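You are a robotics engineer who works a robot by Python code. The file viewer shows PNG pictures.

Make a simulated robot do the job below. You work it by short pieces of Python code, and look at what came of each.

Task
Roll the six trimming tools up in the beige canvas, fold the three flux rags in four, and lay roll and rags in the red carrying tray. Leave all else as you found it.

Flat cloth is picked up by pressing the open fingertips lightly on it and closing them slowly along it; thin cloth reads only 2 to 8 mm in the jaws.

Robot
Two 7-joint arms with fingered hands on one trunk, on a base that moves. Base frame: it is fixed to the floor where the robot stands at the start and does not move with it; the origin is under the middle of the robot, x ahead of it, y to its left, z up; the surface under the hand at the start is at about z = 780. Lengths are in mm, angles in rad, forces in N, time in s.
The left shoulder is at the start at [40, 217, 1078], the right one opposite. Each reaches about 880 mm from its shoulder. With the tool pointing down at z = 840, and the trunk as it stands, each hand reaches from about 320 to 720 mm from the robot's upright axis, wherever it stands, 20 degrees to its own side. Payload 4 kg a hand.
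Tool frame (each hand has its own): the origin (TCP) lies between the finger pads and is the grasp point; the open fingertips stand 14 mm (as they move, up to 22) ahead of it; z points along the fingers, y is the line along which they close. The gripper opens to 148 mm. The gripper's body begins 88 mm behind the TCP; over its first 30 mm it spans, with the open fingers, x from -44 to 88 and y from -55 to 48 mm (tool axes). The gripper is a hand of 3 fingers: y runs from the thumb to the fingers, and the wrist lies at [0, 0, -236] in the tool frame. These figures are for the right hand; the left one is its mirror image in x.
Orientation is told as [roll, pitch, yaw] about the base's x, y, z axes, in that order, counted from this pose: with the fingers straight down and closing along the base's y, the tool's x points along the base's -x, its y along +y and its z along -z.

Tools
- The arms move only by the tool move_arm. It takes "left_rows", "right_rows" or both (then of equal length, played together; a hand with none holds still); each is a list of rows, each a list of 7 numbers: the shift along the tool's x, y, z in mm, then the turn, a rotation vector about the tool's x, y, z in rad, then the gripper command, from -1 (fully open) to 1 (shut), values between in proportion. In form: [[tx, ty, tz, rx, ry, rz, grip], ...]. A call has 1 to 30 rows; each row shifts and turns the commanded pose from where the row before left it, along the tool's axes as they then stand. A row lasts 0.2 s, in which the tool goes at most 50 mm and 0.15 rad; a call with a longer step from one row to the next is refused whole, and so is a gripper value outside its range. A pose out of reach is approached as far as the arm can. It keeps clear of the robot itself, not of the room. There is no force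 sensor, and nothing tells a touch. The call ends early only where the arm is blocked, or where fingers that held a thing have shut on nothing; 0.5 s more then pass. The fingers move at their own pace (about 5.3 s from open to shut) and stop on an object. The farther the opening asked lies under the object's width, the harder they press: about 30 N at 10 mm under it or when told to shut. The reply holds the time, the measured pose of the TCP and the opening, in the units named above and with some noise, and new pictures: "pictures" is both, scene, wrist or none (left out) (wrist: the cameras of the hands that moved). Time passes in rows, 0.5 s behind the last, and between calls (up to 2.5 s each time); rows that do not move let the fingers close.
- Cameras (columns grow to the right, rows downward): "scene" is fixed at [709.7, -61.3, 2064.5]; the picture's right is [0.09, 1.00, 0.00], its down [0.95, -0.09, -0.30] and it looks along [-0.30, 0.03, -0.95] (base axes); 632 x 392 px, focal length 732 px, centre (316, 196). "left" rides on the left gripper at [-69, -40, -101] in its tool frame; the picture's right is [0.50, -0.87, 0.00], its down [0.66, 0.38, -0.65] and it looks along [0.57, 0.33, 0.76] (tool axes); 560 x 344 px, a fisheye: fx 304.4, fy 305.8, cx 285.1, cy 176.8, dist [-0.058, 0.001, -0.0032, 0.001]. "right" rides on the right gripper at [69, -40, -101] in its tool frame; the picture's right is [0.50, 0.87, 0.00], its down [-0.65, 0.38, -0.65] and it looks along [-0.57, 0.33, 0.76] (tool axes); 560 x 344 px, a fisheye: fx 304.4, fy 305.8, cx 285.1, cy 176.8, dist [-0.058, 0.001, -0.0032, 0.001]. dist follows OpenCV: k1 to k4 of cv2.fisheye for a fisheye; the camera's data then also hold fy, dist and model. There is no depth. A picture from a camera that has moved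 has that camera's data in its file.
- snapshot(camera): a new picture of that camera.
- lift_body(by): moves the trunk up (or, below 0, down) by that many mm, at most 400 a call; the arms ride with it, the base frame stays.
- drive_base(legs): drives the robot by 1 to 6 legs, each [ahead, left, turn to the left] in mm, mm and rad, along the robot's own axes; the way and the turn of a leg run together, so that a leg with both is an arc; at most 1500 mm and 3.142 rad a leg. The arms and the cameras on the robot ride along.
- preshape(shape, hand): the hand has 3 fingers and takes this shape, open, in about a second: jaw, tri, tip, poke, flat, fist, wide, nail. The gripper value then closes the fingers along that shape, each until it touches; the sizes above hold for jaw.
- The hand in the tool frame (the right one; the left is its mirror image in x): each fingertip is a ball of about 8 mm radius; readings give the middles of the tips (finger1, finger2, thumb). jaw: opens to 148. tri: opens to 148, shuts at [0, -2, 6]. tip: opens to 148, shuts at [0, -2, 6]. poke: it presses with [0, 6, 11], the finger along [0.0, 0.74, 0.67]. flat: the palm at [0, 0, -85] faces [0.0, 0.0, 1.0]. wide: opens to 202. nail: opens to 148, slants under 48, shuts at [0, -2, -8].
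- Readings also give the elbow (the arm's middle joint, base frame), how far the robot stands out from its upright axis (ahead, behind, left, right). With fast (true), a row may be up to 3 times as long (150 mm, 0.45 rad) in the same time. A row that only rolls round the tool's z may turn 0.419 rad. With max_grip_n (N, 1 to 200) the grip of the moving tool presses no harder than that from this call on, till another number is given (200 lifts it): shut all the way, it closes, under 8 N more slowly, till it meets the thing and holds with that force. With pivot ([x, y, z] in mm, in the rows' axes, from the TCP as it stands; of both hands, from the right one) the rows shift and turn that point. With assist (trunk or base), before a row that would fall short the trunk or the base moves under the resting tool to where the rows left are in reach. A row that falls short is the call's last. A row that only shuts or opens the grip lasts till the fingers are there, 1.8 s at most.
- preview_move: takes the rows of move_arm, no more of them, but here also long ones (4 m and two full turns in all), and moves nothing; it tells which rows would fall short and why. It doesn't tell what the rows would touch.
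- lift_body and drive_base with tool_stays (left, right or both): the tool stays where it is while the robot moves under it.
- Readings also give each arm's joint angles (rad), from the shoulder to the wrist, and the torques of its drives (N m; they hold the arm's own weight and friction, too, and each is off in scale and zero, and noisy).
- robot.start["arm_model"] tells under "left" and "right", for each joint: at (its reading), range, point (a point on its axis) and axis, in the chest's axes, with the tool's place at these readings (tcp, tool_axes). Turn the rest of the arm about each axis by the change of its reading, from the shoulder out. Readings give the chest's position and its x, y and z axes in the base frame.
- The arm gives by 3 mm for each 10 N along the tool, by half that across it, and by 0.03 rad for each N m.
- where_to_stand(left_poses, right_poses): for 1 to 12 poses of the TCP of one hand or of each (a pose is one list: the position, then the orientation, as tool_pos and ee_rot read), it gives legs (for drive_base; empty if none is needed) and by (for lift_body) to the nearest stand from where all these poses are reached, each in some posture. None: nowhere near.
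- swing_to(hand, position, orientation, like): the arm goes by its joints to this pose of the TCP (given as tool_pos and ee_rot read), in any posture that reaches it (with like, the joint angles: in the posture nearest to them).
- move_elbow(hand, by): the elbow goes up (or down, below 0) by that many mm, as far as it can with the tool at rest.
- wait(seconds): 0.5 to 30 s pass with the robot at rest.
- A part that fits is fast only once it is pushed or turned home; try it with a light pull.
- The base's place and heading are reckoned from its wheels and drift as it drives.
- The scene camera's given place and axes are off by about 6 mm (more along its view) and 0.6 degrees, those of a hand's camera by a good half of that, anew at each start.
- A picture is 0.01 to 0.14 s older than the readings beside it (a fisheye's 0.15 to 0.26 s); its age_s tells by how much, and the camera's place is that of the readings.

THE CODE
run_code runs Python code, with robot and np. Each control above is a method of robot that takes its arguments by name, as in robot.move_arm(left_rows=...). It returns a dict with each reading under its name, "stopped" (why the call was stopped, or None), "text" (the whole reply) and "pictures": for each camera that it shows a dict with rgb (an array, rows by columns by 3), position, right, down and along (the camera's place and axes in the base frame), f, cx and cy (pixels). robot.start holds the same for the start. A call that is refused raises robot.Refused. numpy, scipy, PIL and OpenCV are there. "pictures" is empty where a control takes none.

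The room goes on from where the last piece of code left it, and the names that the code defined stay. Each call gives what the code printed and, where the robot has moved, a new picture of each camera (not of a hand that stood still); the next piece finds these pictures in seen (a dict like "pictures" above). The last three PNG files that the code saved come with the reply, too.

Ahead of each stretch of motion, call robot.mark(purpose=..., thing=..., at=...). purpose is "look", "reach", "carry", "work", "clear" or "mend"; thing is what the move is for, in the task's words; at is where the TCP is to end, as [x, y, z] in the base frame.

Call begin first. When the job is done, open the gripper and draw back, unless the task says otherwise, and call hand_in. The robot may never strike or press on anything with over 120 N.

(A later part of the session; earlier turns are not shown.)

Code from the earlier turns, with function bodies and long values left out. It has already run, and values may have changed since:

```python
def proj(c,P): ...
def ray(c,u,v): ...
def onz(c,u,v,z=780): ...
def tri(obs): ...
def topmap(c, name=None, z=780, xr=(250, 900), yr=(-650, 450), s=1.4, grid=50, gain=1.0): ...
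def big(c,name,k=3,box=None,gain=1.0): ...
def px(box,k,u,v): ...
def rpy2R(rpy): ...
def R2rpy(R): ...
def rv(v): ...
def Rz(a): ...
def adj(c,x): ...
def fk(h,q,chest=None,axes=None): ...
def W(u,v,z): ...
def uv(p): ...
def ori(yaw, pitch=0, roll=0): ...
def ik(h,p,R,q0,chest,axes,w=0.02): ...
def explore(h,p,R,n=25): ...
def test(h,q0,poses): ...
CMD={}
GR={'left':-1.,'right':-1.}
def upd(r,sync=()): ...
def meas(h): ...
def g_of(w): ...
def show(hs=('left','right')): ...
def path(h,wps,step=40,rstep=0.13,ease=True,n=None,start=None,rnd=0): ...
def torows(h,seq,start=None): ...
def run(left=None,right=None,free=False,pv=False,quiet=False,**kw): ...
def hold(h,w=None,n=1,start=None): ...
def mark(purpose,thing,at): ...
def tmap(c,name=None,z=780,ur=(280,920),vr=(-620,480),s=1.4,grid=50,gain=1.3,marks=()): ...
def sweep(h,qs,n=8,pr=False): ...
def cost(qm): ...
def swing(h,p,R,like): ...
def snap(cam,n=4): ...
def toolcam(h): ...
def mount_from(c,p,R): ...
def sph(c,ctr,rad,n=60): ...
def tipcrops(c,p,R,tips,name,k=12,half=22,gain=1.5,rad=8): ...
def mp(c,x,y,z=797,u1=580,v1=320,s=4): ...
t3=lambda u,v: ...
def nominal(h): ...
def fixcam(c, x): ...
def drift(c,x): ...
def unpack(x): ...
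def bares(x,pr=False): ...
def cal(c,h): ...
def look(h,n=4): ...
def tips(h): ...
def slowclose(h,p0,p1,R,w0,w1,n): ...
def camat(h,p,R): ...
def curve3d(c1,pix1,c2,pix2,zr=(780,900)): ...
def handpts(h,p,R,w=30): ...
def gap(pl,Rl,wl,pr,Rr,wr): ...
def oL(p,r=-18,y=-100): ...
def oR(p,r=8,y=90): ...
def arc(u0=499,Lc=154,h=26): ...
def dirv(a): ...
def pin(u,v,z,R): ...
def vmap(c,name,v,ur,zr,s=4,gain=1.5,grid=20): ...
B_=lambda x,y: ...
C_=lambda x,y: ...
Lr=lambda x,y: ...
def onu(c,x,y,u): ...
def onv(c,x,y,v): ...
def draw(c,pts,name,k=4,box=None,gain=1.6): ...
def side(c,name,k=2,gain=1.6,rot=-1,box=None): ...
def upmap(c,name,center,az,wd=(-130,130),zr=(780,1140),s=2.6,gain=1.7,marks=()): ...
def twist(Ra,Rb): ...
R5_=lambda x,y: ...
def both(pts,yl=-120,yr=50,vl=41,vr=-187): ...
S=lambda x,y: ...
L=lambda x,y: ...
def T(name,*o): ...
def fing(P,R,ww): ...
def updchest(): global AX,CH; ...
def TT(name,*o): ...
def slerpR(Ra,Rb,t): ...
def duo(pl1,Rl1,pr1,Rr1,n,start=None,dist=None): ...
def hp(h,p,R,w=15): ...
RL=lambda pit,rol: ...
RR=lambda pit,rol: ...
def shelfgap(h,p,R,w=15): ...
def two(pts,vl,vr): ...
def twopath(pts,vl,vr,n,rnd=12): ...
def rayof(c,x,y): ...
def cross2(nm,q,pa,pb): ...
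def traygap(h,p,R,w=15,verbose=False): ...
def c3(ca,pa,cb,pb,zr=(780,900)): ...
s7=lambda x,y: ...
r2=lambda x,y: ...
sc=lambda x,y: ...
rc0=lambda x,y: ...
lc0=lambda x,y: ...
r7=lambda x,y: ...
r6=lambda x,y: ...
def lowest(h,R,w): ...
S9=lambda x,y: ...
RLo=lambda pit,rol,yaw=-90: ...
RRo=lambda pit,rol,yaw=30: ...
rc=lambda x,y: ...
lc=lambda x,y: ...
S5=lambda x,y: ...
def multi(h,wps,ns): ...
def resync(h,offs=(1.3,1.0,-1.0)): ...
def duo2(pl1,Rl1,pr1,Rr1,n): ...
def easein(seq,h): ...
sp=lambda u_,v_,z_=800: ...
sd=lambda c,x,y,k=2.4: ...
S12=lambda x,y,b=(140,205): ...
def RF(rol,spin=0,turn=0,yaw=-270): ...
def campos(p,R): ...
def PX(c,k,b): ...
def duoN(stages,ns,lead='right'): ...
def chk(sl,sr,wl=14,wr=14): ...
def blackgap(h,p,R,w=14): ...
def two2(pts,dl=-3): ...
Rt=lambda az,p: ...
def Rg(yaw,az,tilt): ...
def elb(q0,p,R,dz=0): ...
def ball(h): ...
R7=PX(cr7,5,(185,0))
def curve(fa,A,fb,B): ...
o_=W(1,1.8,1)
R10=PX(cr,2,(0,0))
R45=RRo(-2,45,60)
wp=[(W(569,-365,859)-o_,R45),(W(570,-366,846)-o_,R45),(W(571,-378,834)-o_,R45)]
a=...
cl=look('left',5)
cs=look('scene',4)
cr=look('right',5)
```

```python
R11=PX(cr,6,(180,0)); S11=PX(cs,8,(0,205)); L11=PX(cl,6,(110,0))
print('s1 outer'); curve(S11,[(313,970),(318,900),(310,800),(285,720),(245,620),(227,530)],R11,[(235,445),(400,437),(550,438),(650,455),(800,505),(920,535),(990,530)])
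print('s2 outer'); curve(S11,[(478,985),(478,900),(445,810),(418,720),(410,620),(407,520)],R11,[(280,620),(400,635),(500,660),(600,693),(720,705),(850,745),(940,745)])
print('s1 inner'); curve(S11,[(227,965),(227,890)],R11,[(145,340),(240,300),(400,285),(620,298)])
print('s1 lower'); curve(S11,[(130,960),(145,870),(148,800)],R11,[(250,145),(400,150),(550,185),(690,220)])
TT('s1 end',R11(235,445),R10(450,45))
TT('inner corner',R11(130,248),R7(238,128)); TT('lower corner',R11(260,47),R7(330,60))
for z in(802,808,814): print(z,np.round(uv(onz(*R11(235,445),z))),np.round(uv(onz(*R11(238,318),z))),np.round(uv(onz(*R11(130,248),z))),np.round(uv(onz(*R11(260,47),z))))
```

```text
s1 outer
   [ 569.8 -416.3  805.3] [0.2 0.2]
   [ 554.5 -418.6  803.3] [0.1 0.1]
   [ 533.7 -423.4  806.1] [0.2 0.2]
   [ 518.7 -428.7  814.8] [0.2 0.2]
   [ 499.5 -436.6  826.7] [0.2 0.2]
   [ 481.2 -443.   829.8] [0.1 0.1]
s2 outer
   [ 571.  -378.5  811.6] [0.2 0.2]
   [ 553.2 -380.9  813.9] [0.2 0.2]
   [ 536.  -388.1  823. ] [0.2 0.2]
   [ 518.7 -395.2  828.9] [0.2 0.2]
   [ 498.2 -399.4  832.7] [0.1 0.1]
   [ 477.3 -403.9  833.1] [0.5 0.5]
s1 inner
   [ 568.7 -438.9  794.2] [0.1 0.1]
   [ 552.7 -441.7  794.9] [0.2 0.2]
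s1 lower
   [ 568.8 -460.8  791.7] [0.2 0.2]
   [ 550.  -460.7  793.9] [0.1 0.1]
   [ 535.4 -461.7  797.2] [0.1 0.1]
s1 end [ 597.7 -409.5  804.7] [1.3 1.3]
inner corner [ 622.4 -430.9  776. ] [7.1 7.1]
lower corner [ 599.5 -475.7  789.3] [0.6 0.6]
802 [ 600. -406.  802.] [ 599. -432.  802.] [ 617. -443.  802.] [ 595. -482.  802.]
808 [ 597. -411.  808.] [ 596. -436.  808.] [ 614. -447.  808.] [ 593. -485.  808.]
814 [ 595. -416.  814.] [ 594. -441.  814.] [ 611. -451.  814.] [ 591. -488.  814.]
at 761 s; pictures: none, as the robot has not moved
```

```python
Rs=RRo(4,20,60); o_=W(1.5,1.2,1)
s0=W(573,-404,817); s1=W(572,-418,815)
fing(s0,Rs,13); print(traygap('right',s0,Rs,13),shelfgap('right',W(570,-410,850),Rs,13))
a=path('right',[(W(555,-430,880),RRo(8,18,63),13),(W(572,-406,840)-o_,Rs,13)],n=9,rnd=0.8)
a+=[(p-o_,Rs,a[-1][2]) for p in (W(573,-405,828),W(573,-404,820),s0,s0*2/3+s1/3,s0/3+s1*2/3,s1)]
chk(hold('left',n=len(a)),a,60,13)
mark('mend','purple flux rag',s1)
r=run(right=a)
cl=look('left',5); cs=look('scene',4); cr=look('right',5)
big(cs,'s.png',8,(0,205,150,335),1.5); big(cl,'l.png',6,(110,0,290,140),2.0); big(cr,'r.png',2,None,1.5)
```

```text
f1 [ 561. -408.  808.]
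   f2 [ 573. -388.  816.]
   th [ 586. -409.  810.]
(25, 799) 56
dist [260, 246, 233, 221, 210, 201, 194, 190, 188, 191, 193, 195, 199, 203, 208]
gap 108.8 shelf 72 53 tray 66 25 low 860 796
left 15 max step 0.0 0.0
right 15 max step 19.3 0.037
every row is in reach

right uvz [ 572.5 -417.4  815.1] meas-cmd [2.  1.8 1.1] drot [-0.003 -0.    -0.003] w 13.1 q [ 1.73  0.72 -1.98  1.49 -1.5   1.18  0.83] elbow [ 329. -650. 1116.]
t 764.6 stopped None chest [   5. -214. 1080.]
at 765 s; pictures: scene, right, s.png, l.png, r.png
```

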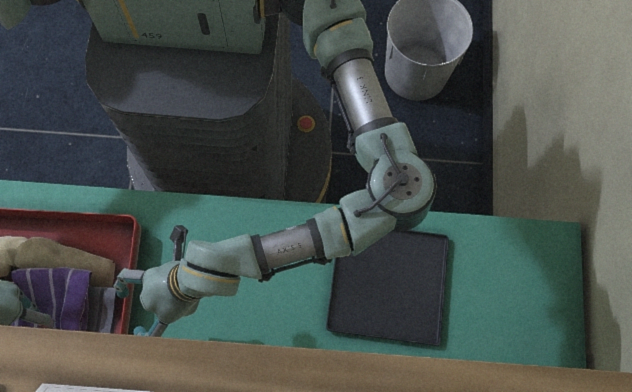

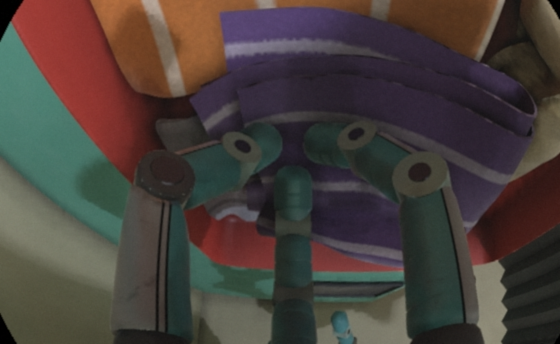

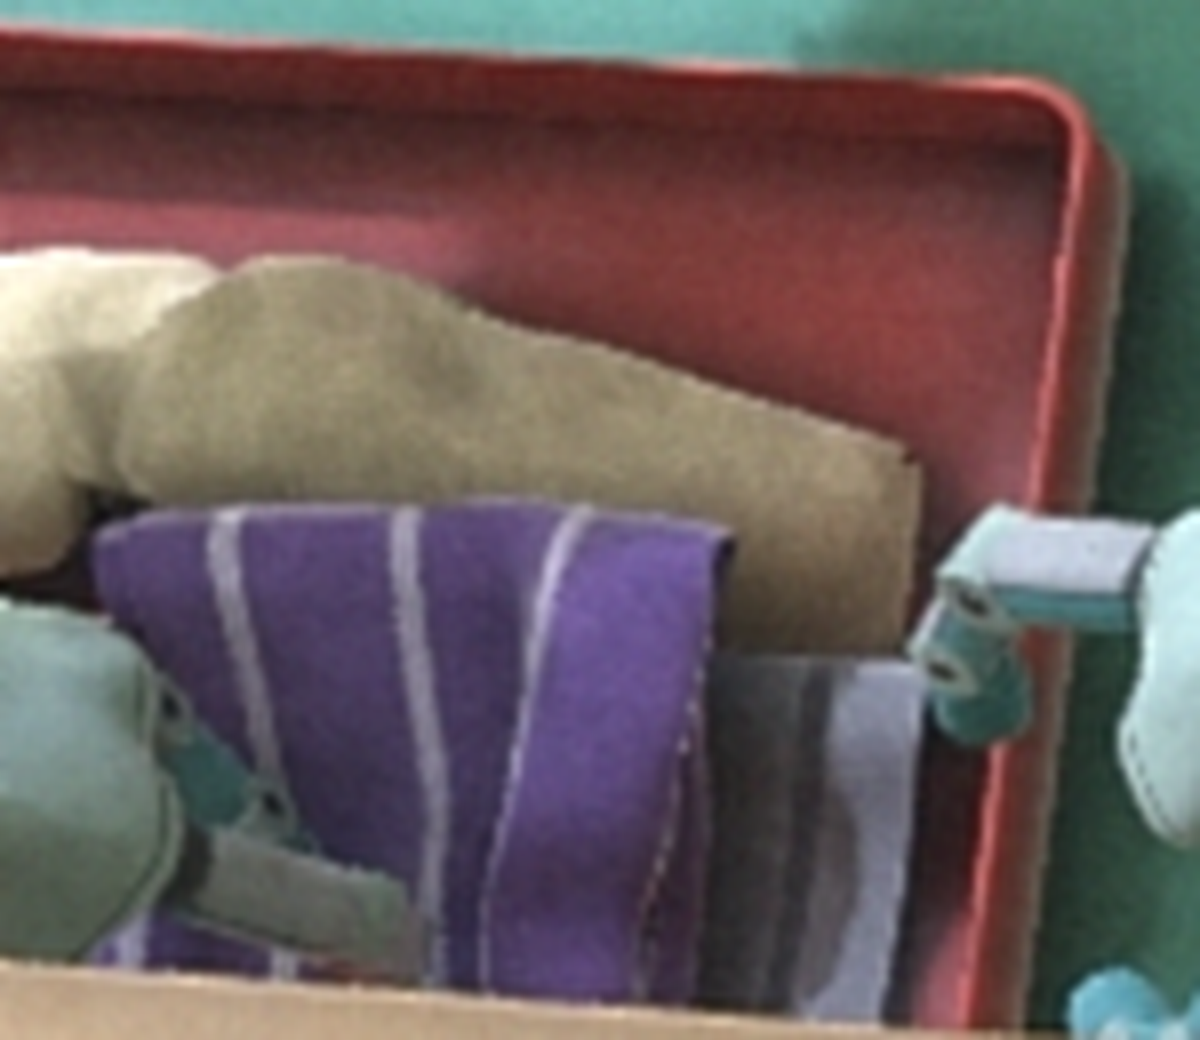

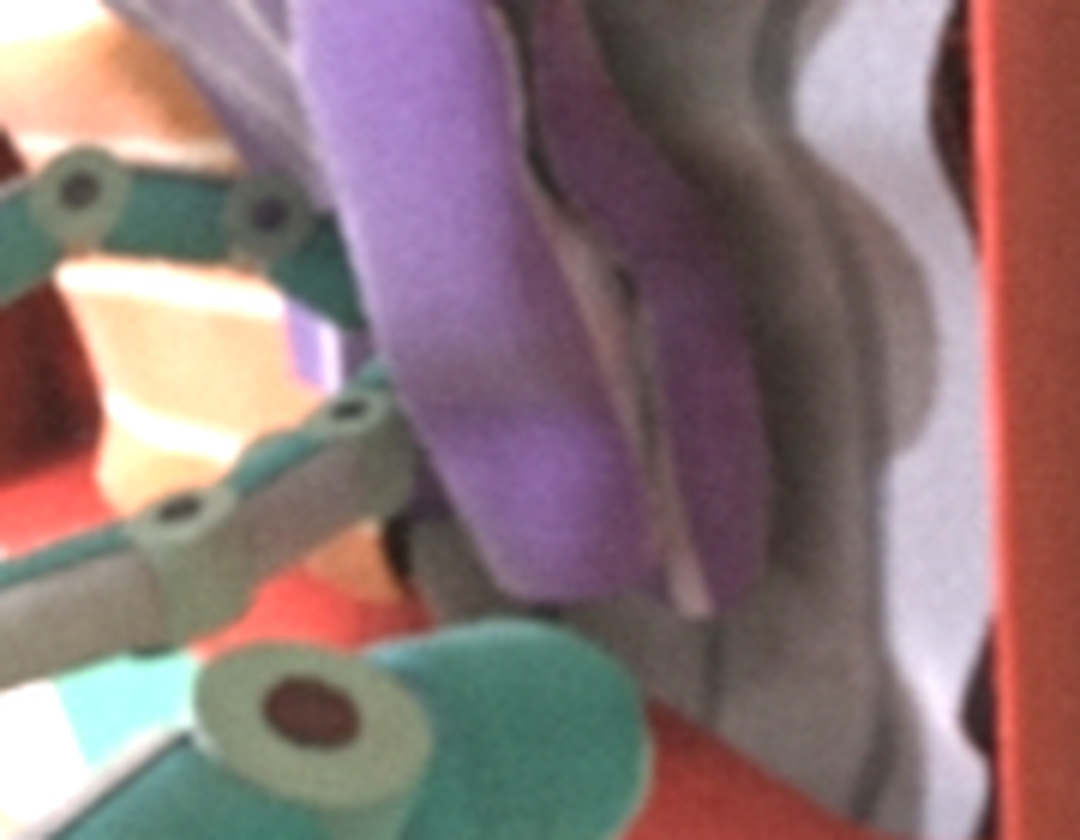

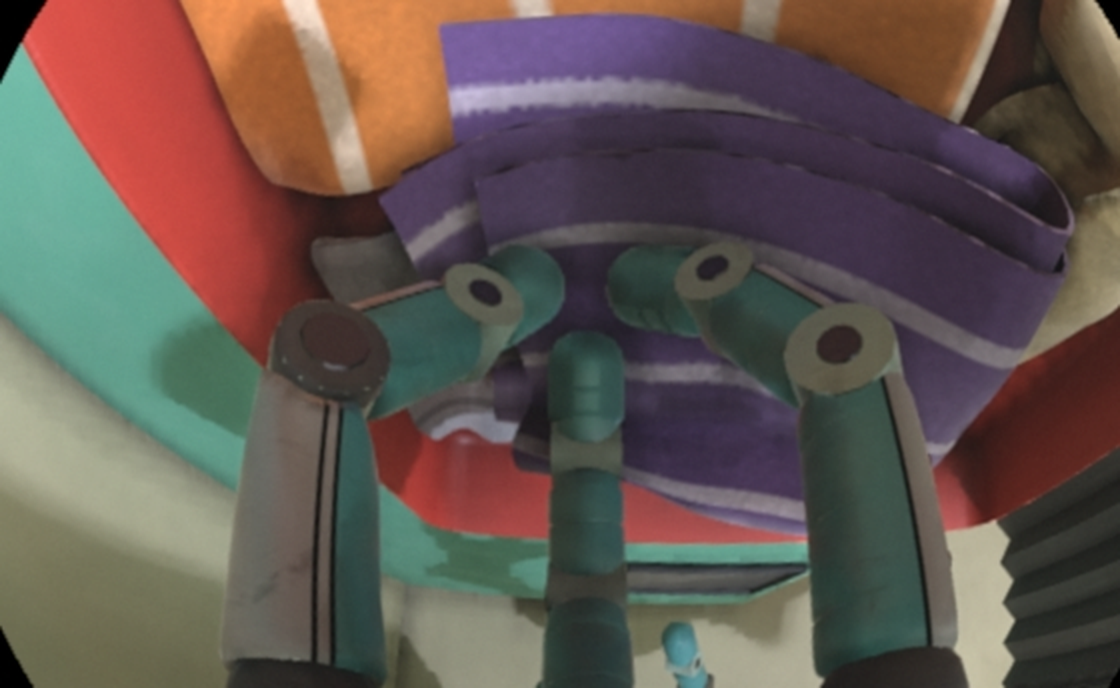

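```python
s2=W(570,-443,809.5)
a=[(s1+(s2-s1)*t-o_,Rs,GR['right']) for t in(0.15,0.37,0.6,0.83,1.0)]
mark('mend','purple flux rag',s2)
r=run(right=a)
cl=look('left',5); cs=look('scene',4); cr=look('right',5)
big(cs,'s.png',8,(0,205,150,335),1.5); big(cl,'l.png',6,(110,0,290,140),2.0); big(cr,'r.png',2,None,1.5)
```

```text
right uvz [ 570.4 -442.2  809.6] meas-cmd [1.9 2.  1.1] drot [-0.003 -0.    -0.003] w 13.3 q [ 1.72  0.76 -1.99  1.48 -1.49  1.19  0.77] elbow [ 320. -663. 1111.]
t 766.2 stopped None chest [   5. -214. 1080.]
at 766 s; pictures: scene, right, s.png, l.png, r.png
```

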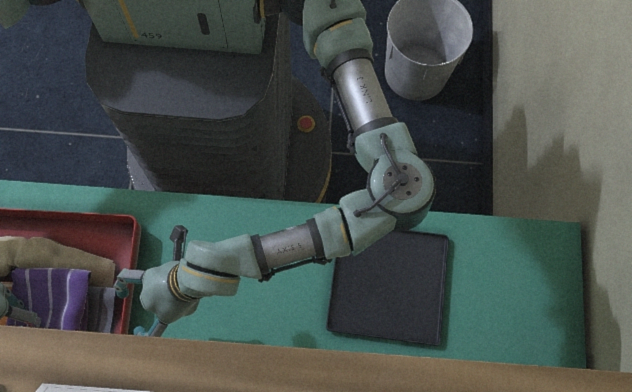

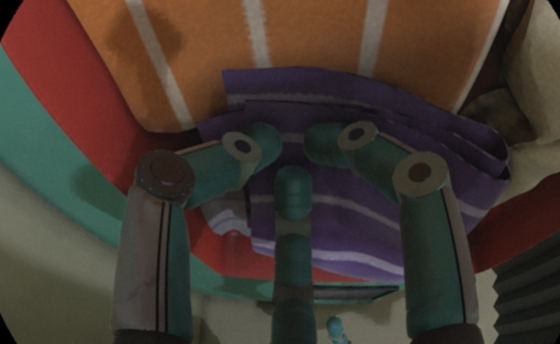

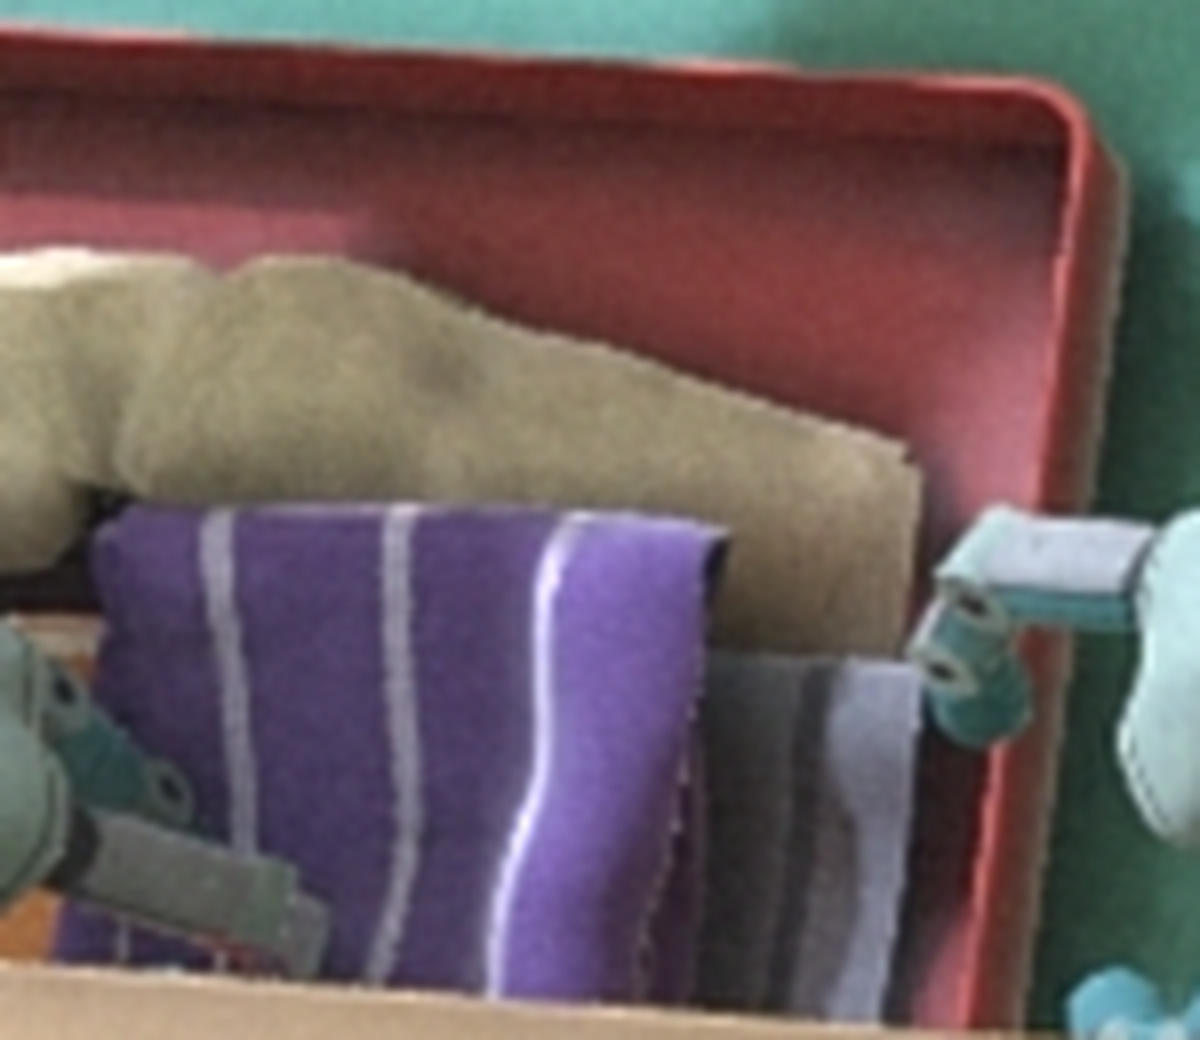

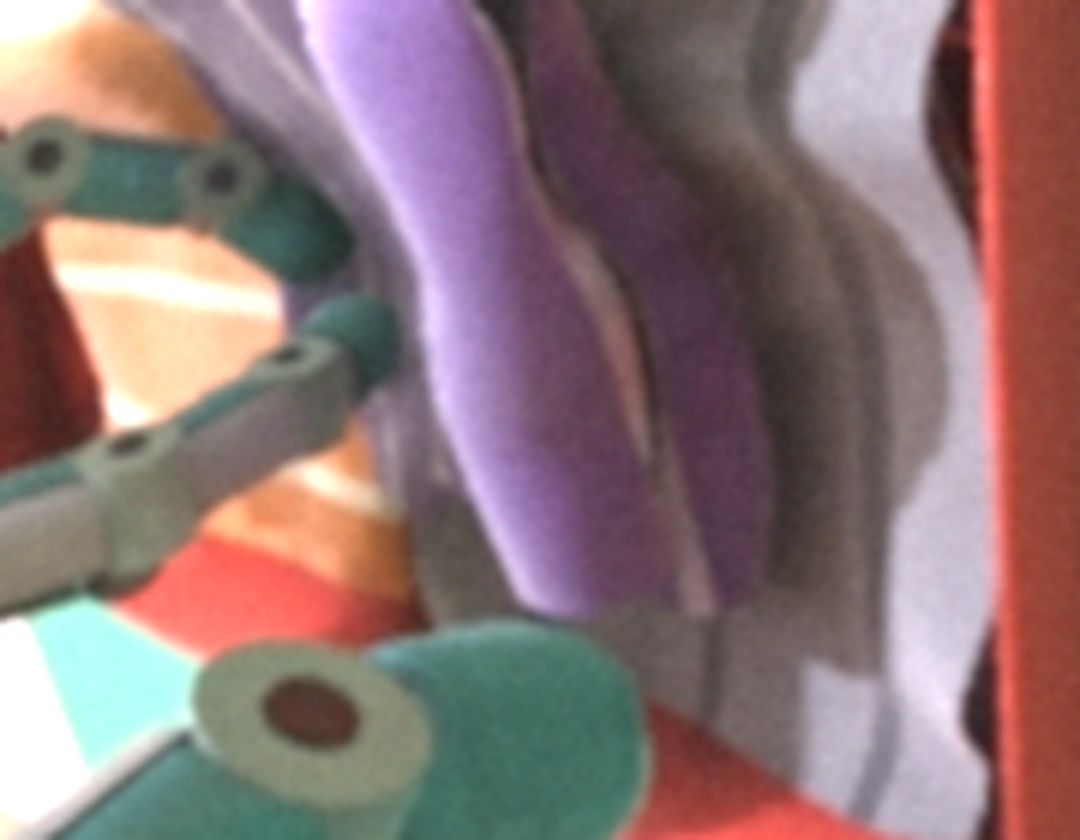

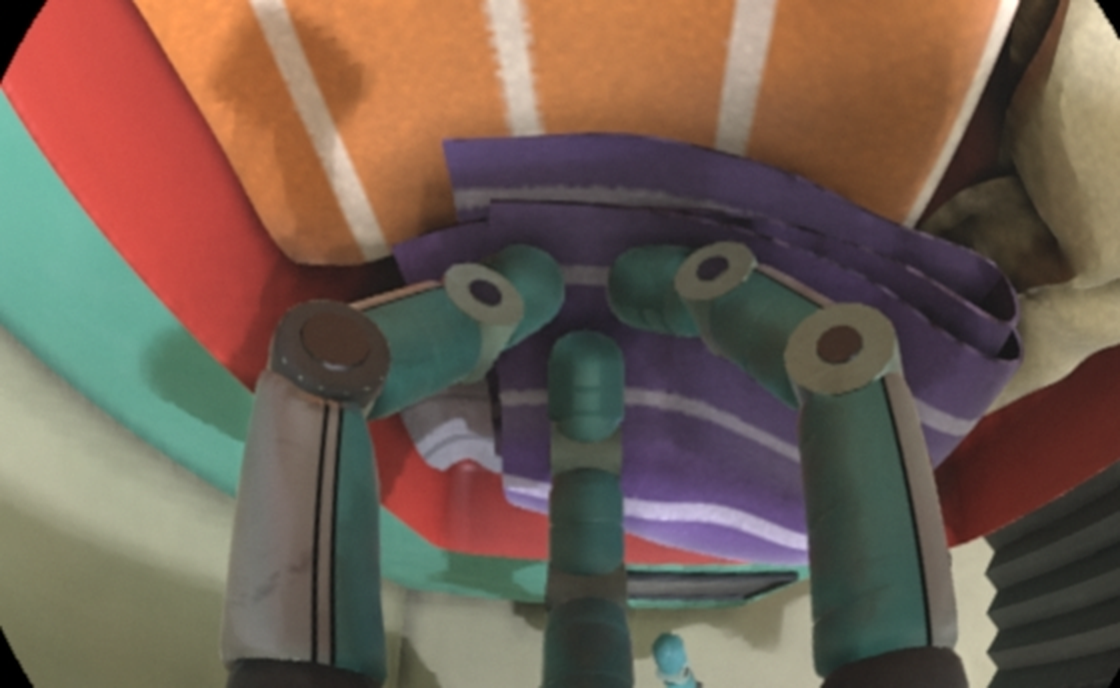

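```python
g=GR['right']
a=[(W(569.5,-448,809)-o_,Rs,g),(W(569,-452,809.5)-o_,Rs,g),(W(569,-454,820)-o_,Rs,g)]
a+=path('right',[(W(560,-460,865),RRo(8,18,62),40),(W(490,-490,950),RRo(14,12,72),148),(W(420,-505,1010),RRo(16,8,80),148)],n=12,start=a[-1],rnd=1)
b=hold('left',n=3)+path('left',[(W(490,-190,945),RL(10,-30),148),(W(420,-130,1010),RL(14,-26),148)],n=12,rnd=1)
chk(b,a,100,60)
print([shelfgap('right',*s[:2],100) for s in a],[shelfgap('left',*s[:2],100) for s in b],[traygap('left',*s[:2],100)[0] for s in b])
mark('clear','purple flux rag',a[-1][0])
r=run(left=b,right=a)
cl=look('left',5); cs=look('scene',4); cr=look('right',5)
big(cs,'s.png',2,None,1.3); big(cl,'l.png',2,None,1.4); big(cr,'r.png',2,None,1.4)
```

```text
dist [237, 241, 239, 243, 252, 262, 274, 287, 300, 314, 327, 340, 353, 366, 372]
gap 134.5 shelf 72 62 tray 70 17 low 850 785
left 15 max step 17.4 0.017
right 15 max step 23.1 0.049
every row is in reach

[95, 95, 85, 76, 66, 62, 65, 75, 90, 108, 127, 146, 163, 164, 165] [72, 72, 72, 73, 78, 84, 92, 102, 113, 126, 139, 153, 166, 166, 166] [70, 70, 70, 77, 92, 103, 114, 125, 137, 148, 160, 172, 184, 196, 202]
left uvz [ 419.4 -128.9 1009.9] meas-cmd [-0.6  1.1 -0.1] drot [-0.004 -0.002 -0.001] w 145.6 q [ 2.05  0.8  -1.66  2.22  2.15 -1.28  0.83] elbow [ 288.  243. 1205.]
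right uvz [ 422.1 -503.1 1011.5] meas-cmd [2.1 1.9 1.5] drot [-0.     0.001 -0.002] w 147.1 q [ 2.41  1.11 -2.05  2.15 -1.76  1.62  0.69] elbow [ 172. -745. 1209.]
t 769.8 stopped None chest [   3. -213. 1079.]
at 770 s; pictures: scene, right, left, s.png, l.png, r.png
```

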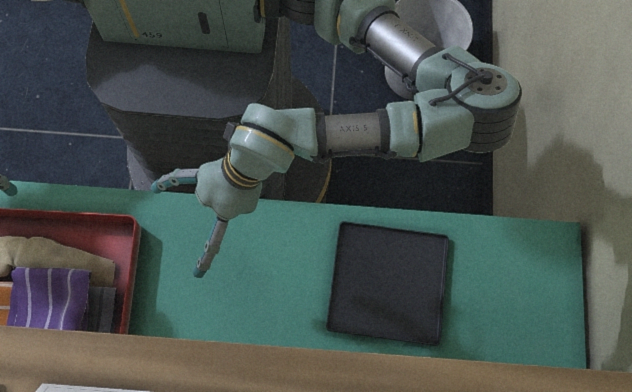

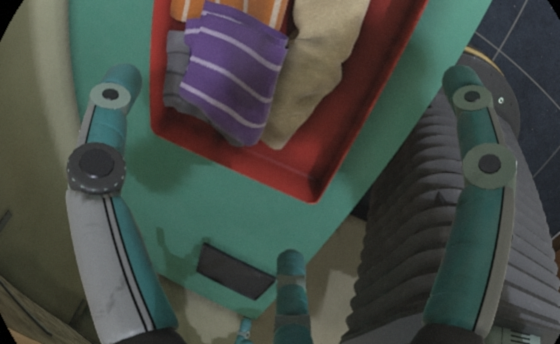

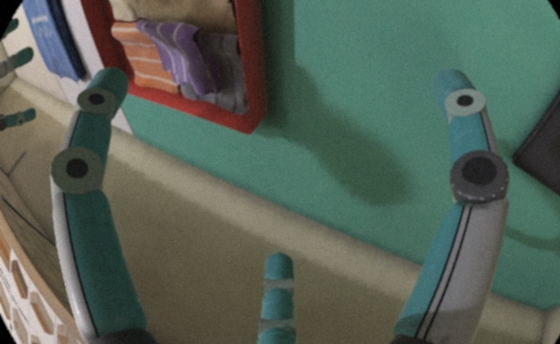

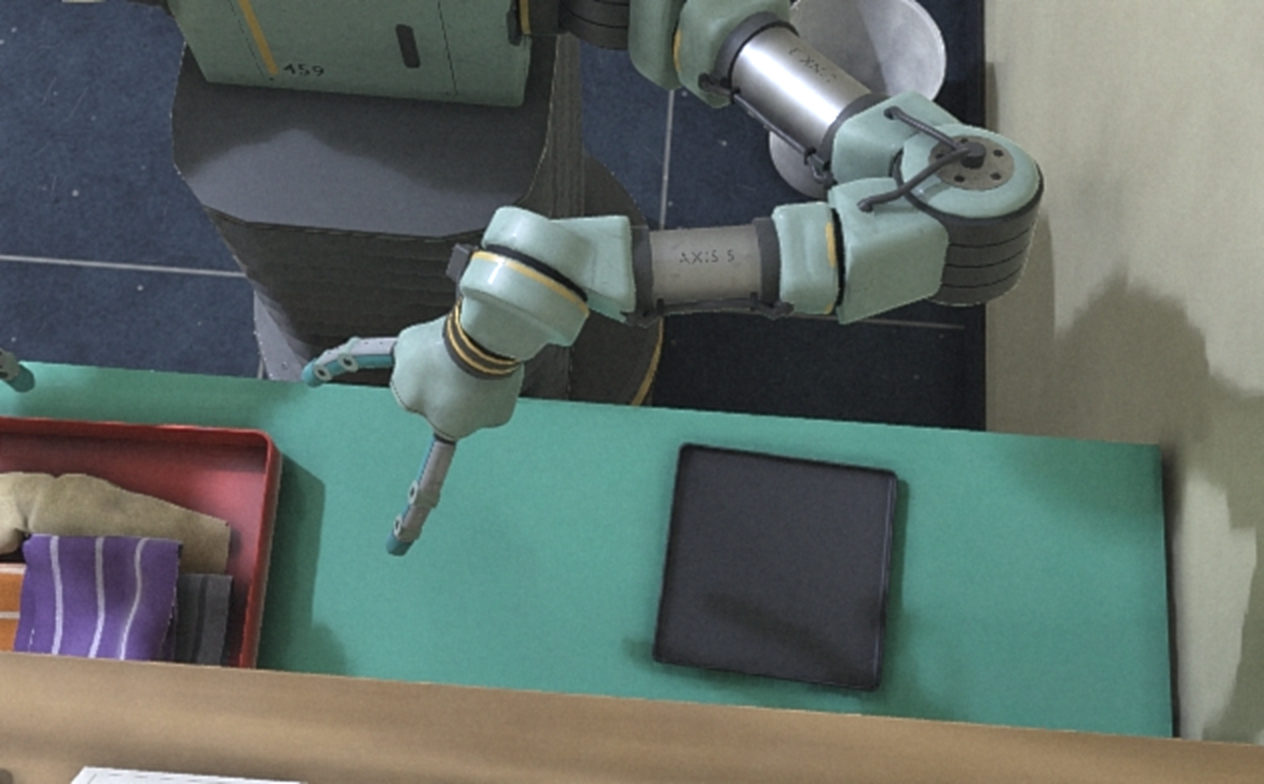

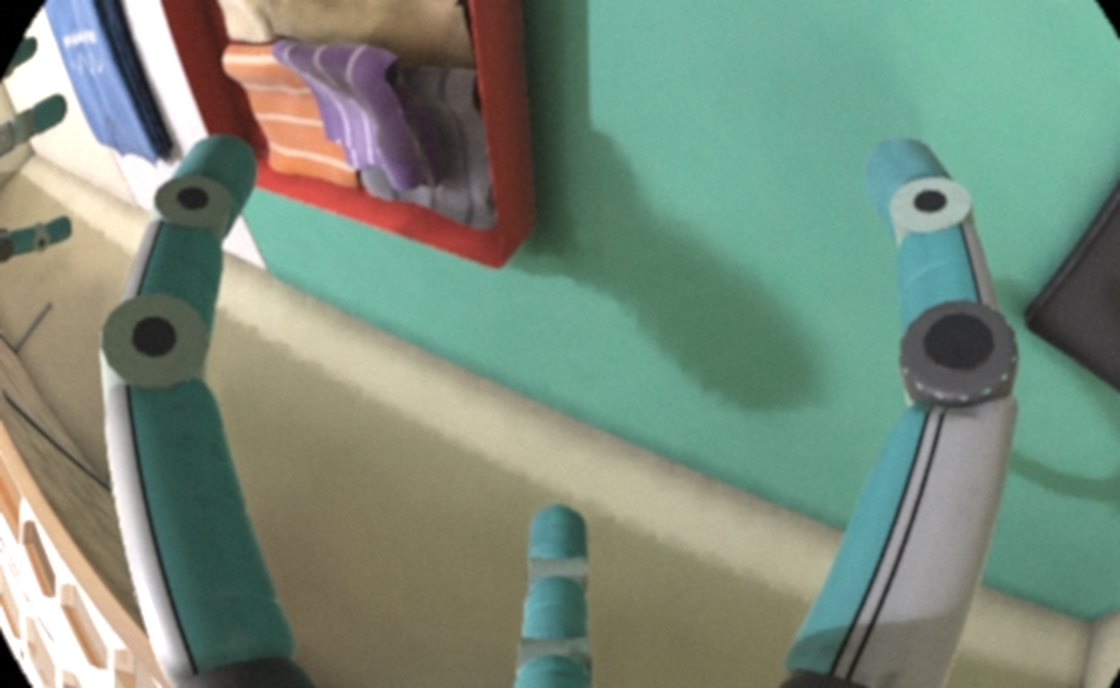

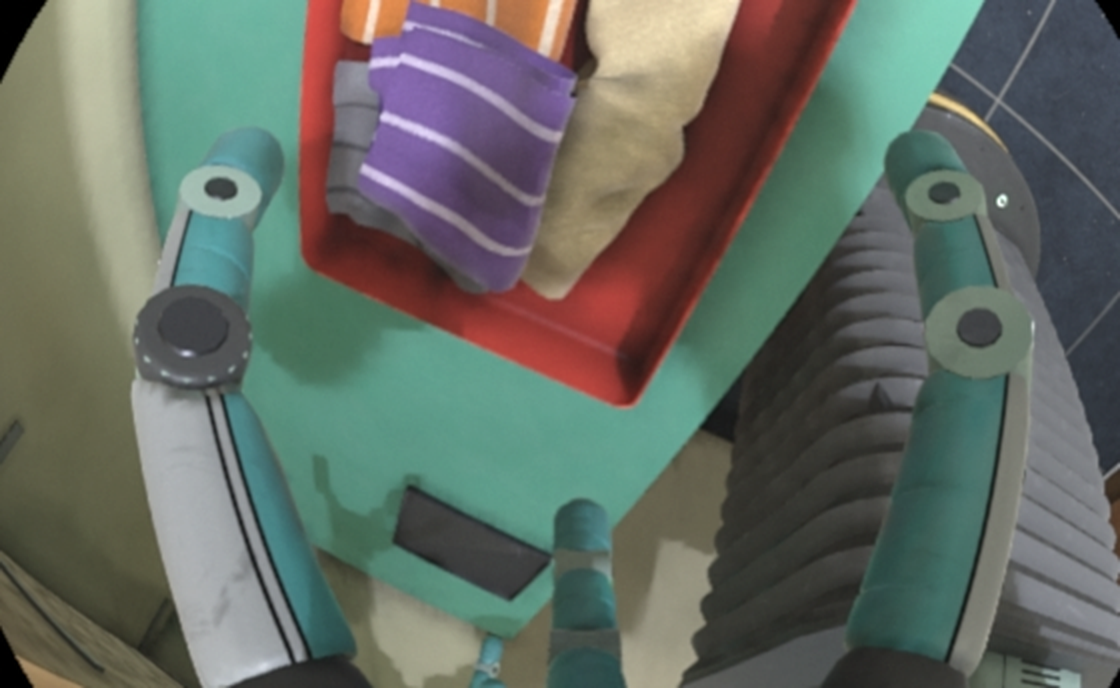

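```python
big(cl,'l.png',6,(90,0,280,140),1.3); big(cr,'r.png',6,(150,0,320,160),1.3)
tmap(cr,'s.png',z=812,ur=(360,670),vr=(-560,-250),s=3,grid=25,gain=1.3)
R12=PX(cr,2,(0,0))
for nm,xy,z in[('lower inner corner',(411,2),792),('top inner corner',(373,40),797),('top outer corner',(407,33),799),('s3 end',(362,168),822)]: print(nm,np.round(uv(onz(*R12(*xy),z))))
```

```text
lower inner corner [ 596. -478.  792.]
top inner corner [ 614. -448.  797.]
top outer corner [ 590. -460.  799.]
s3 end [ 593. -370.  822.]
at 770 s; pictures: l.png, r.png, s.png
```

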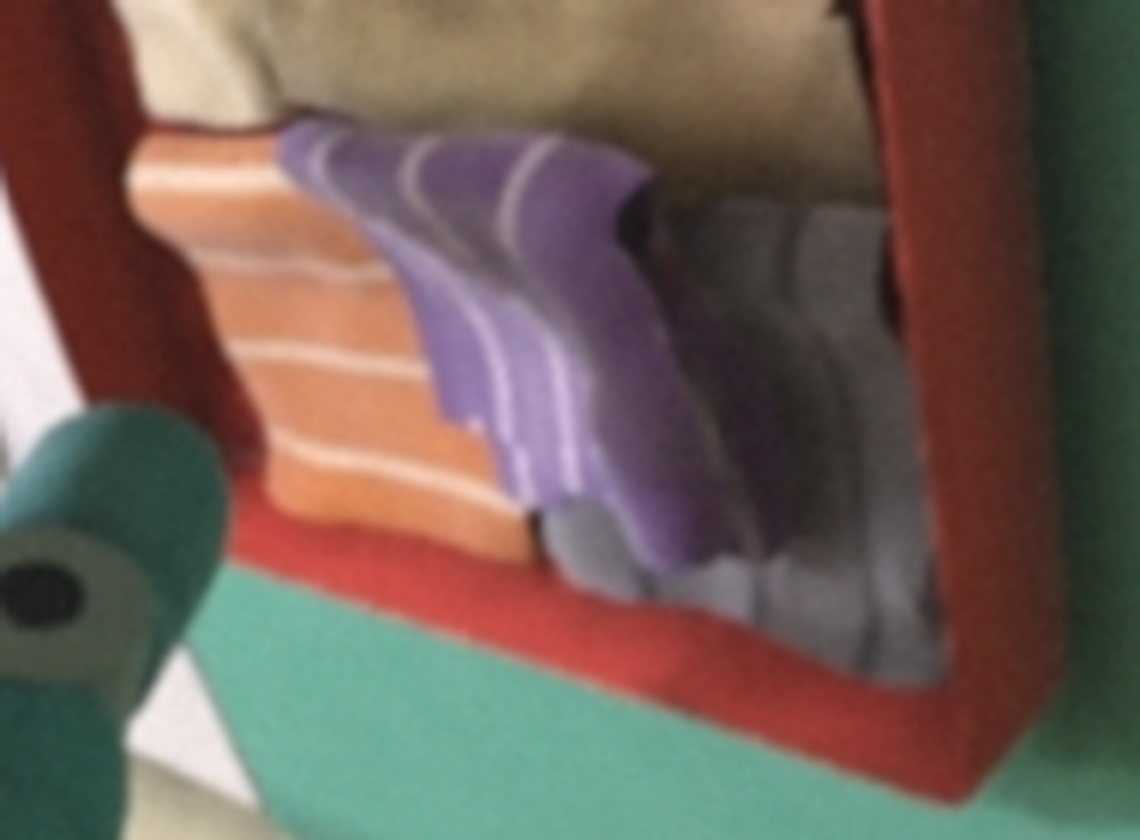

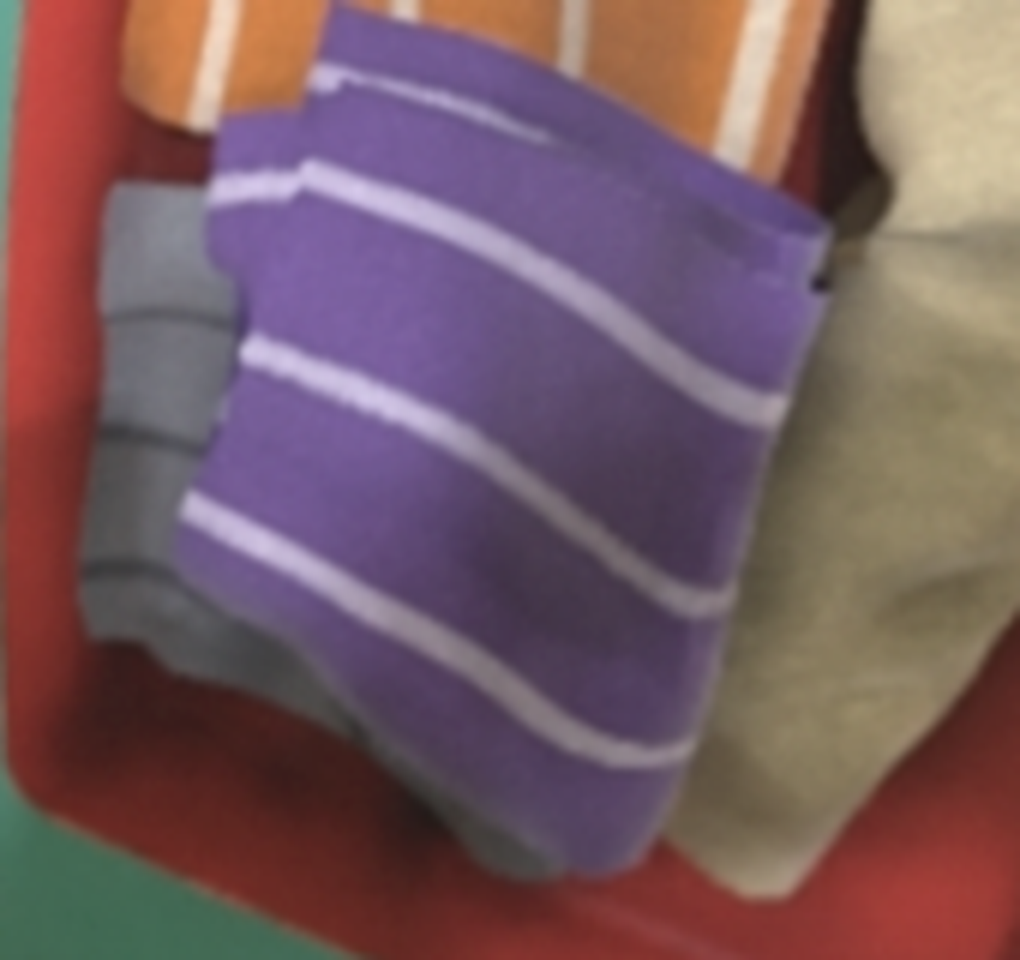

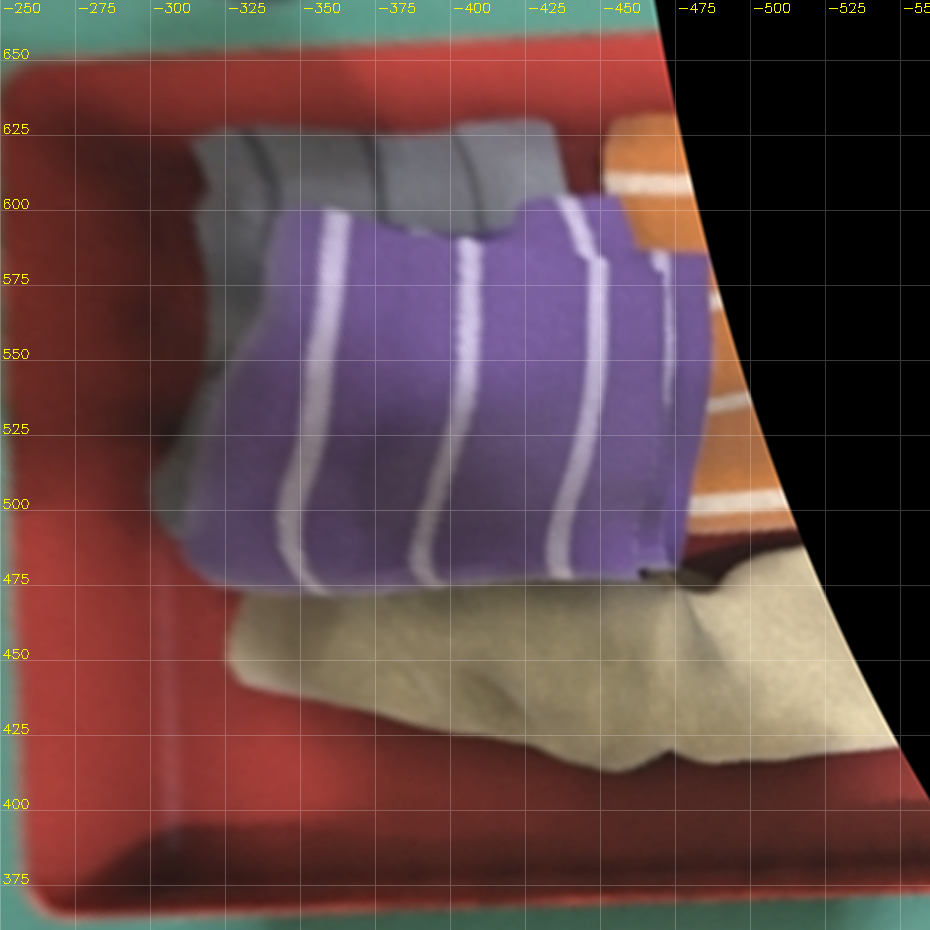

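Request:
hand_in()

```text
Handed in.
```

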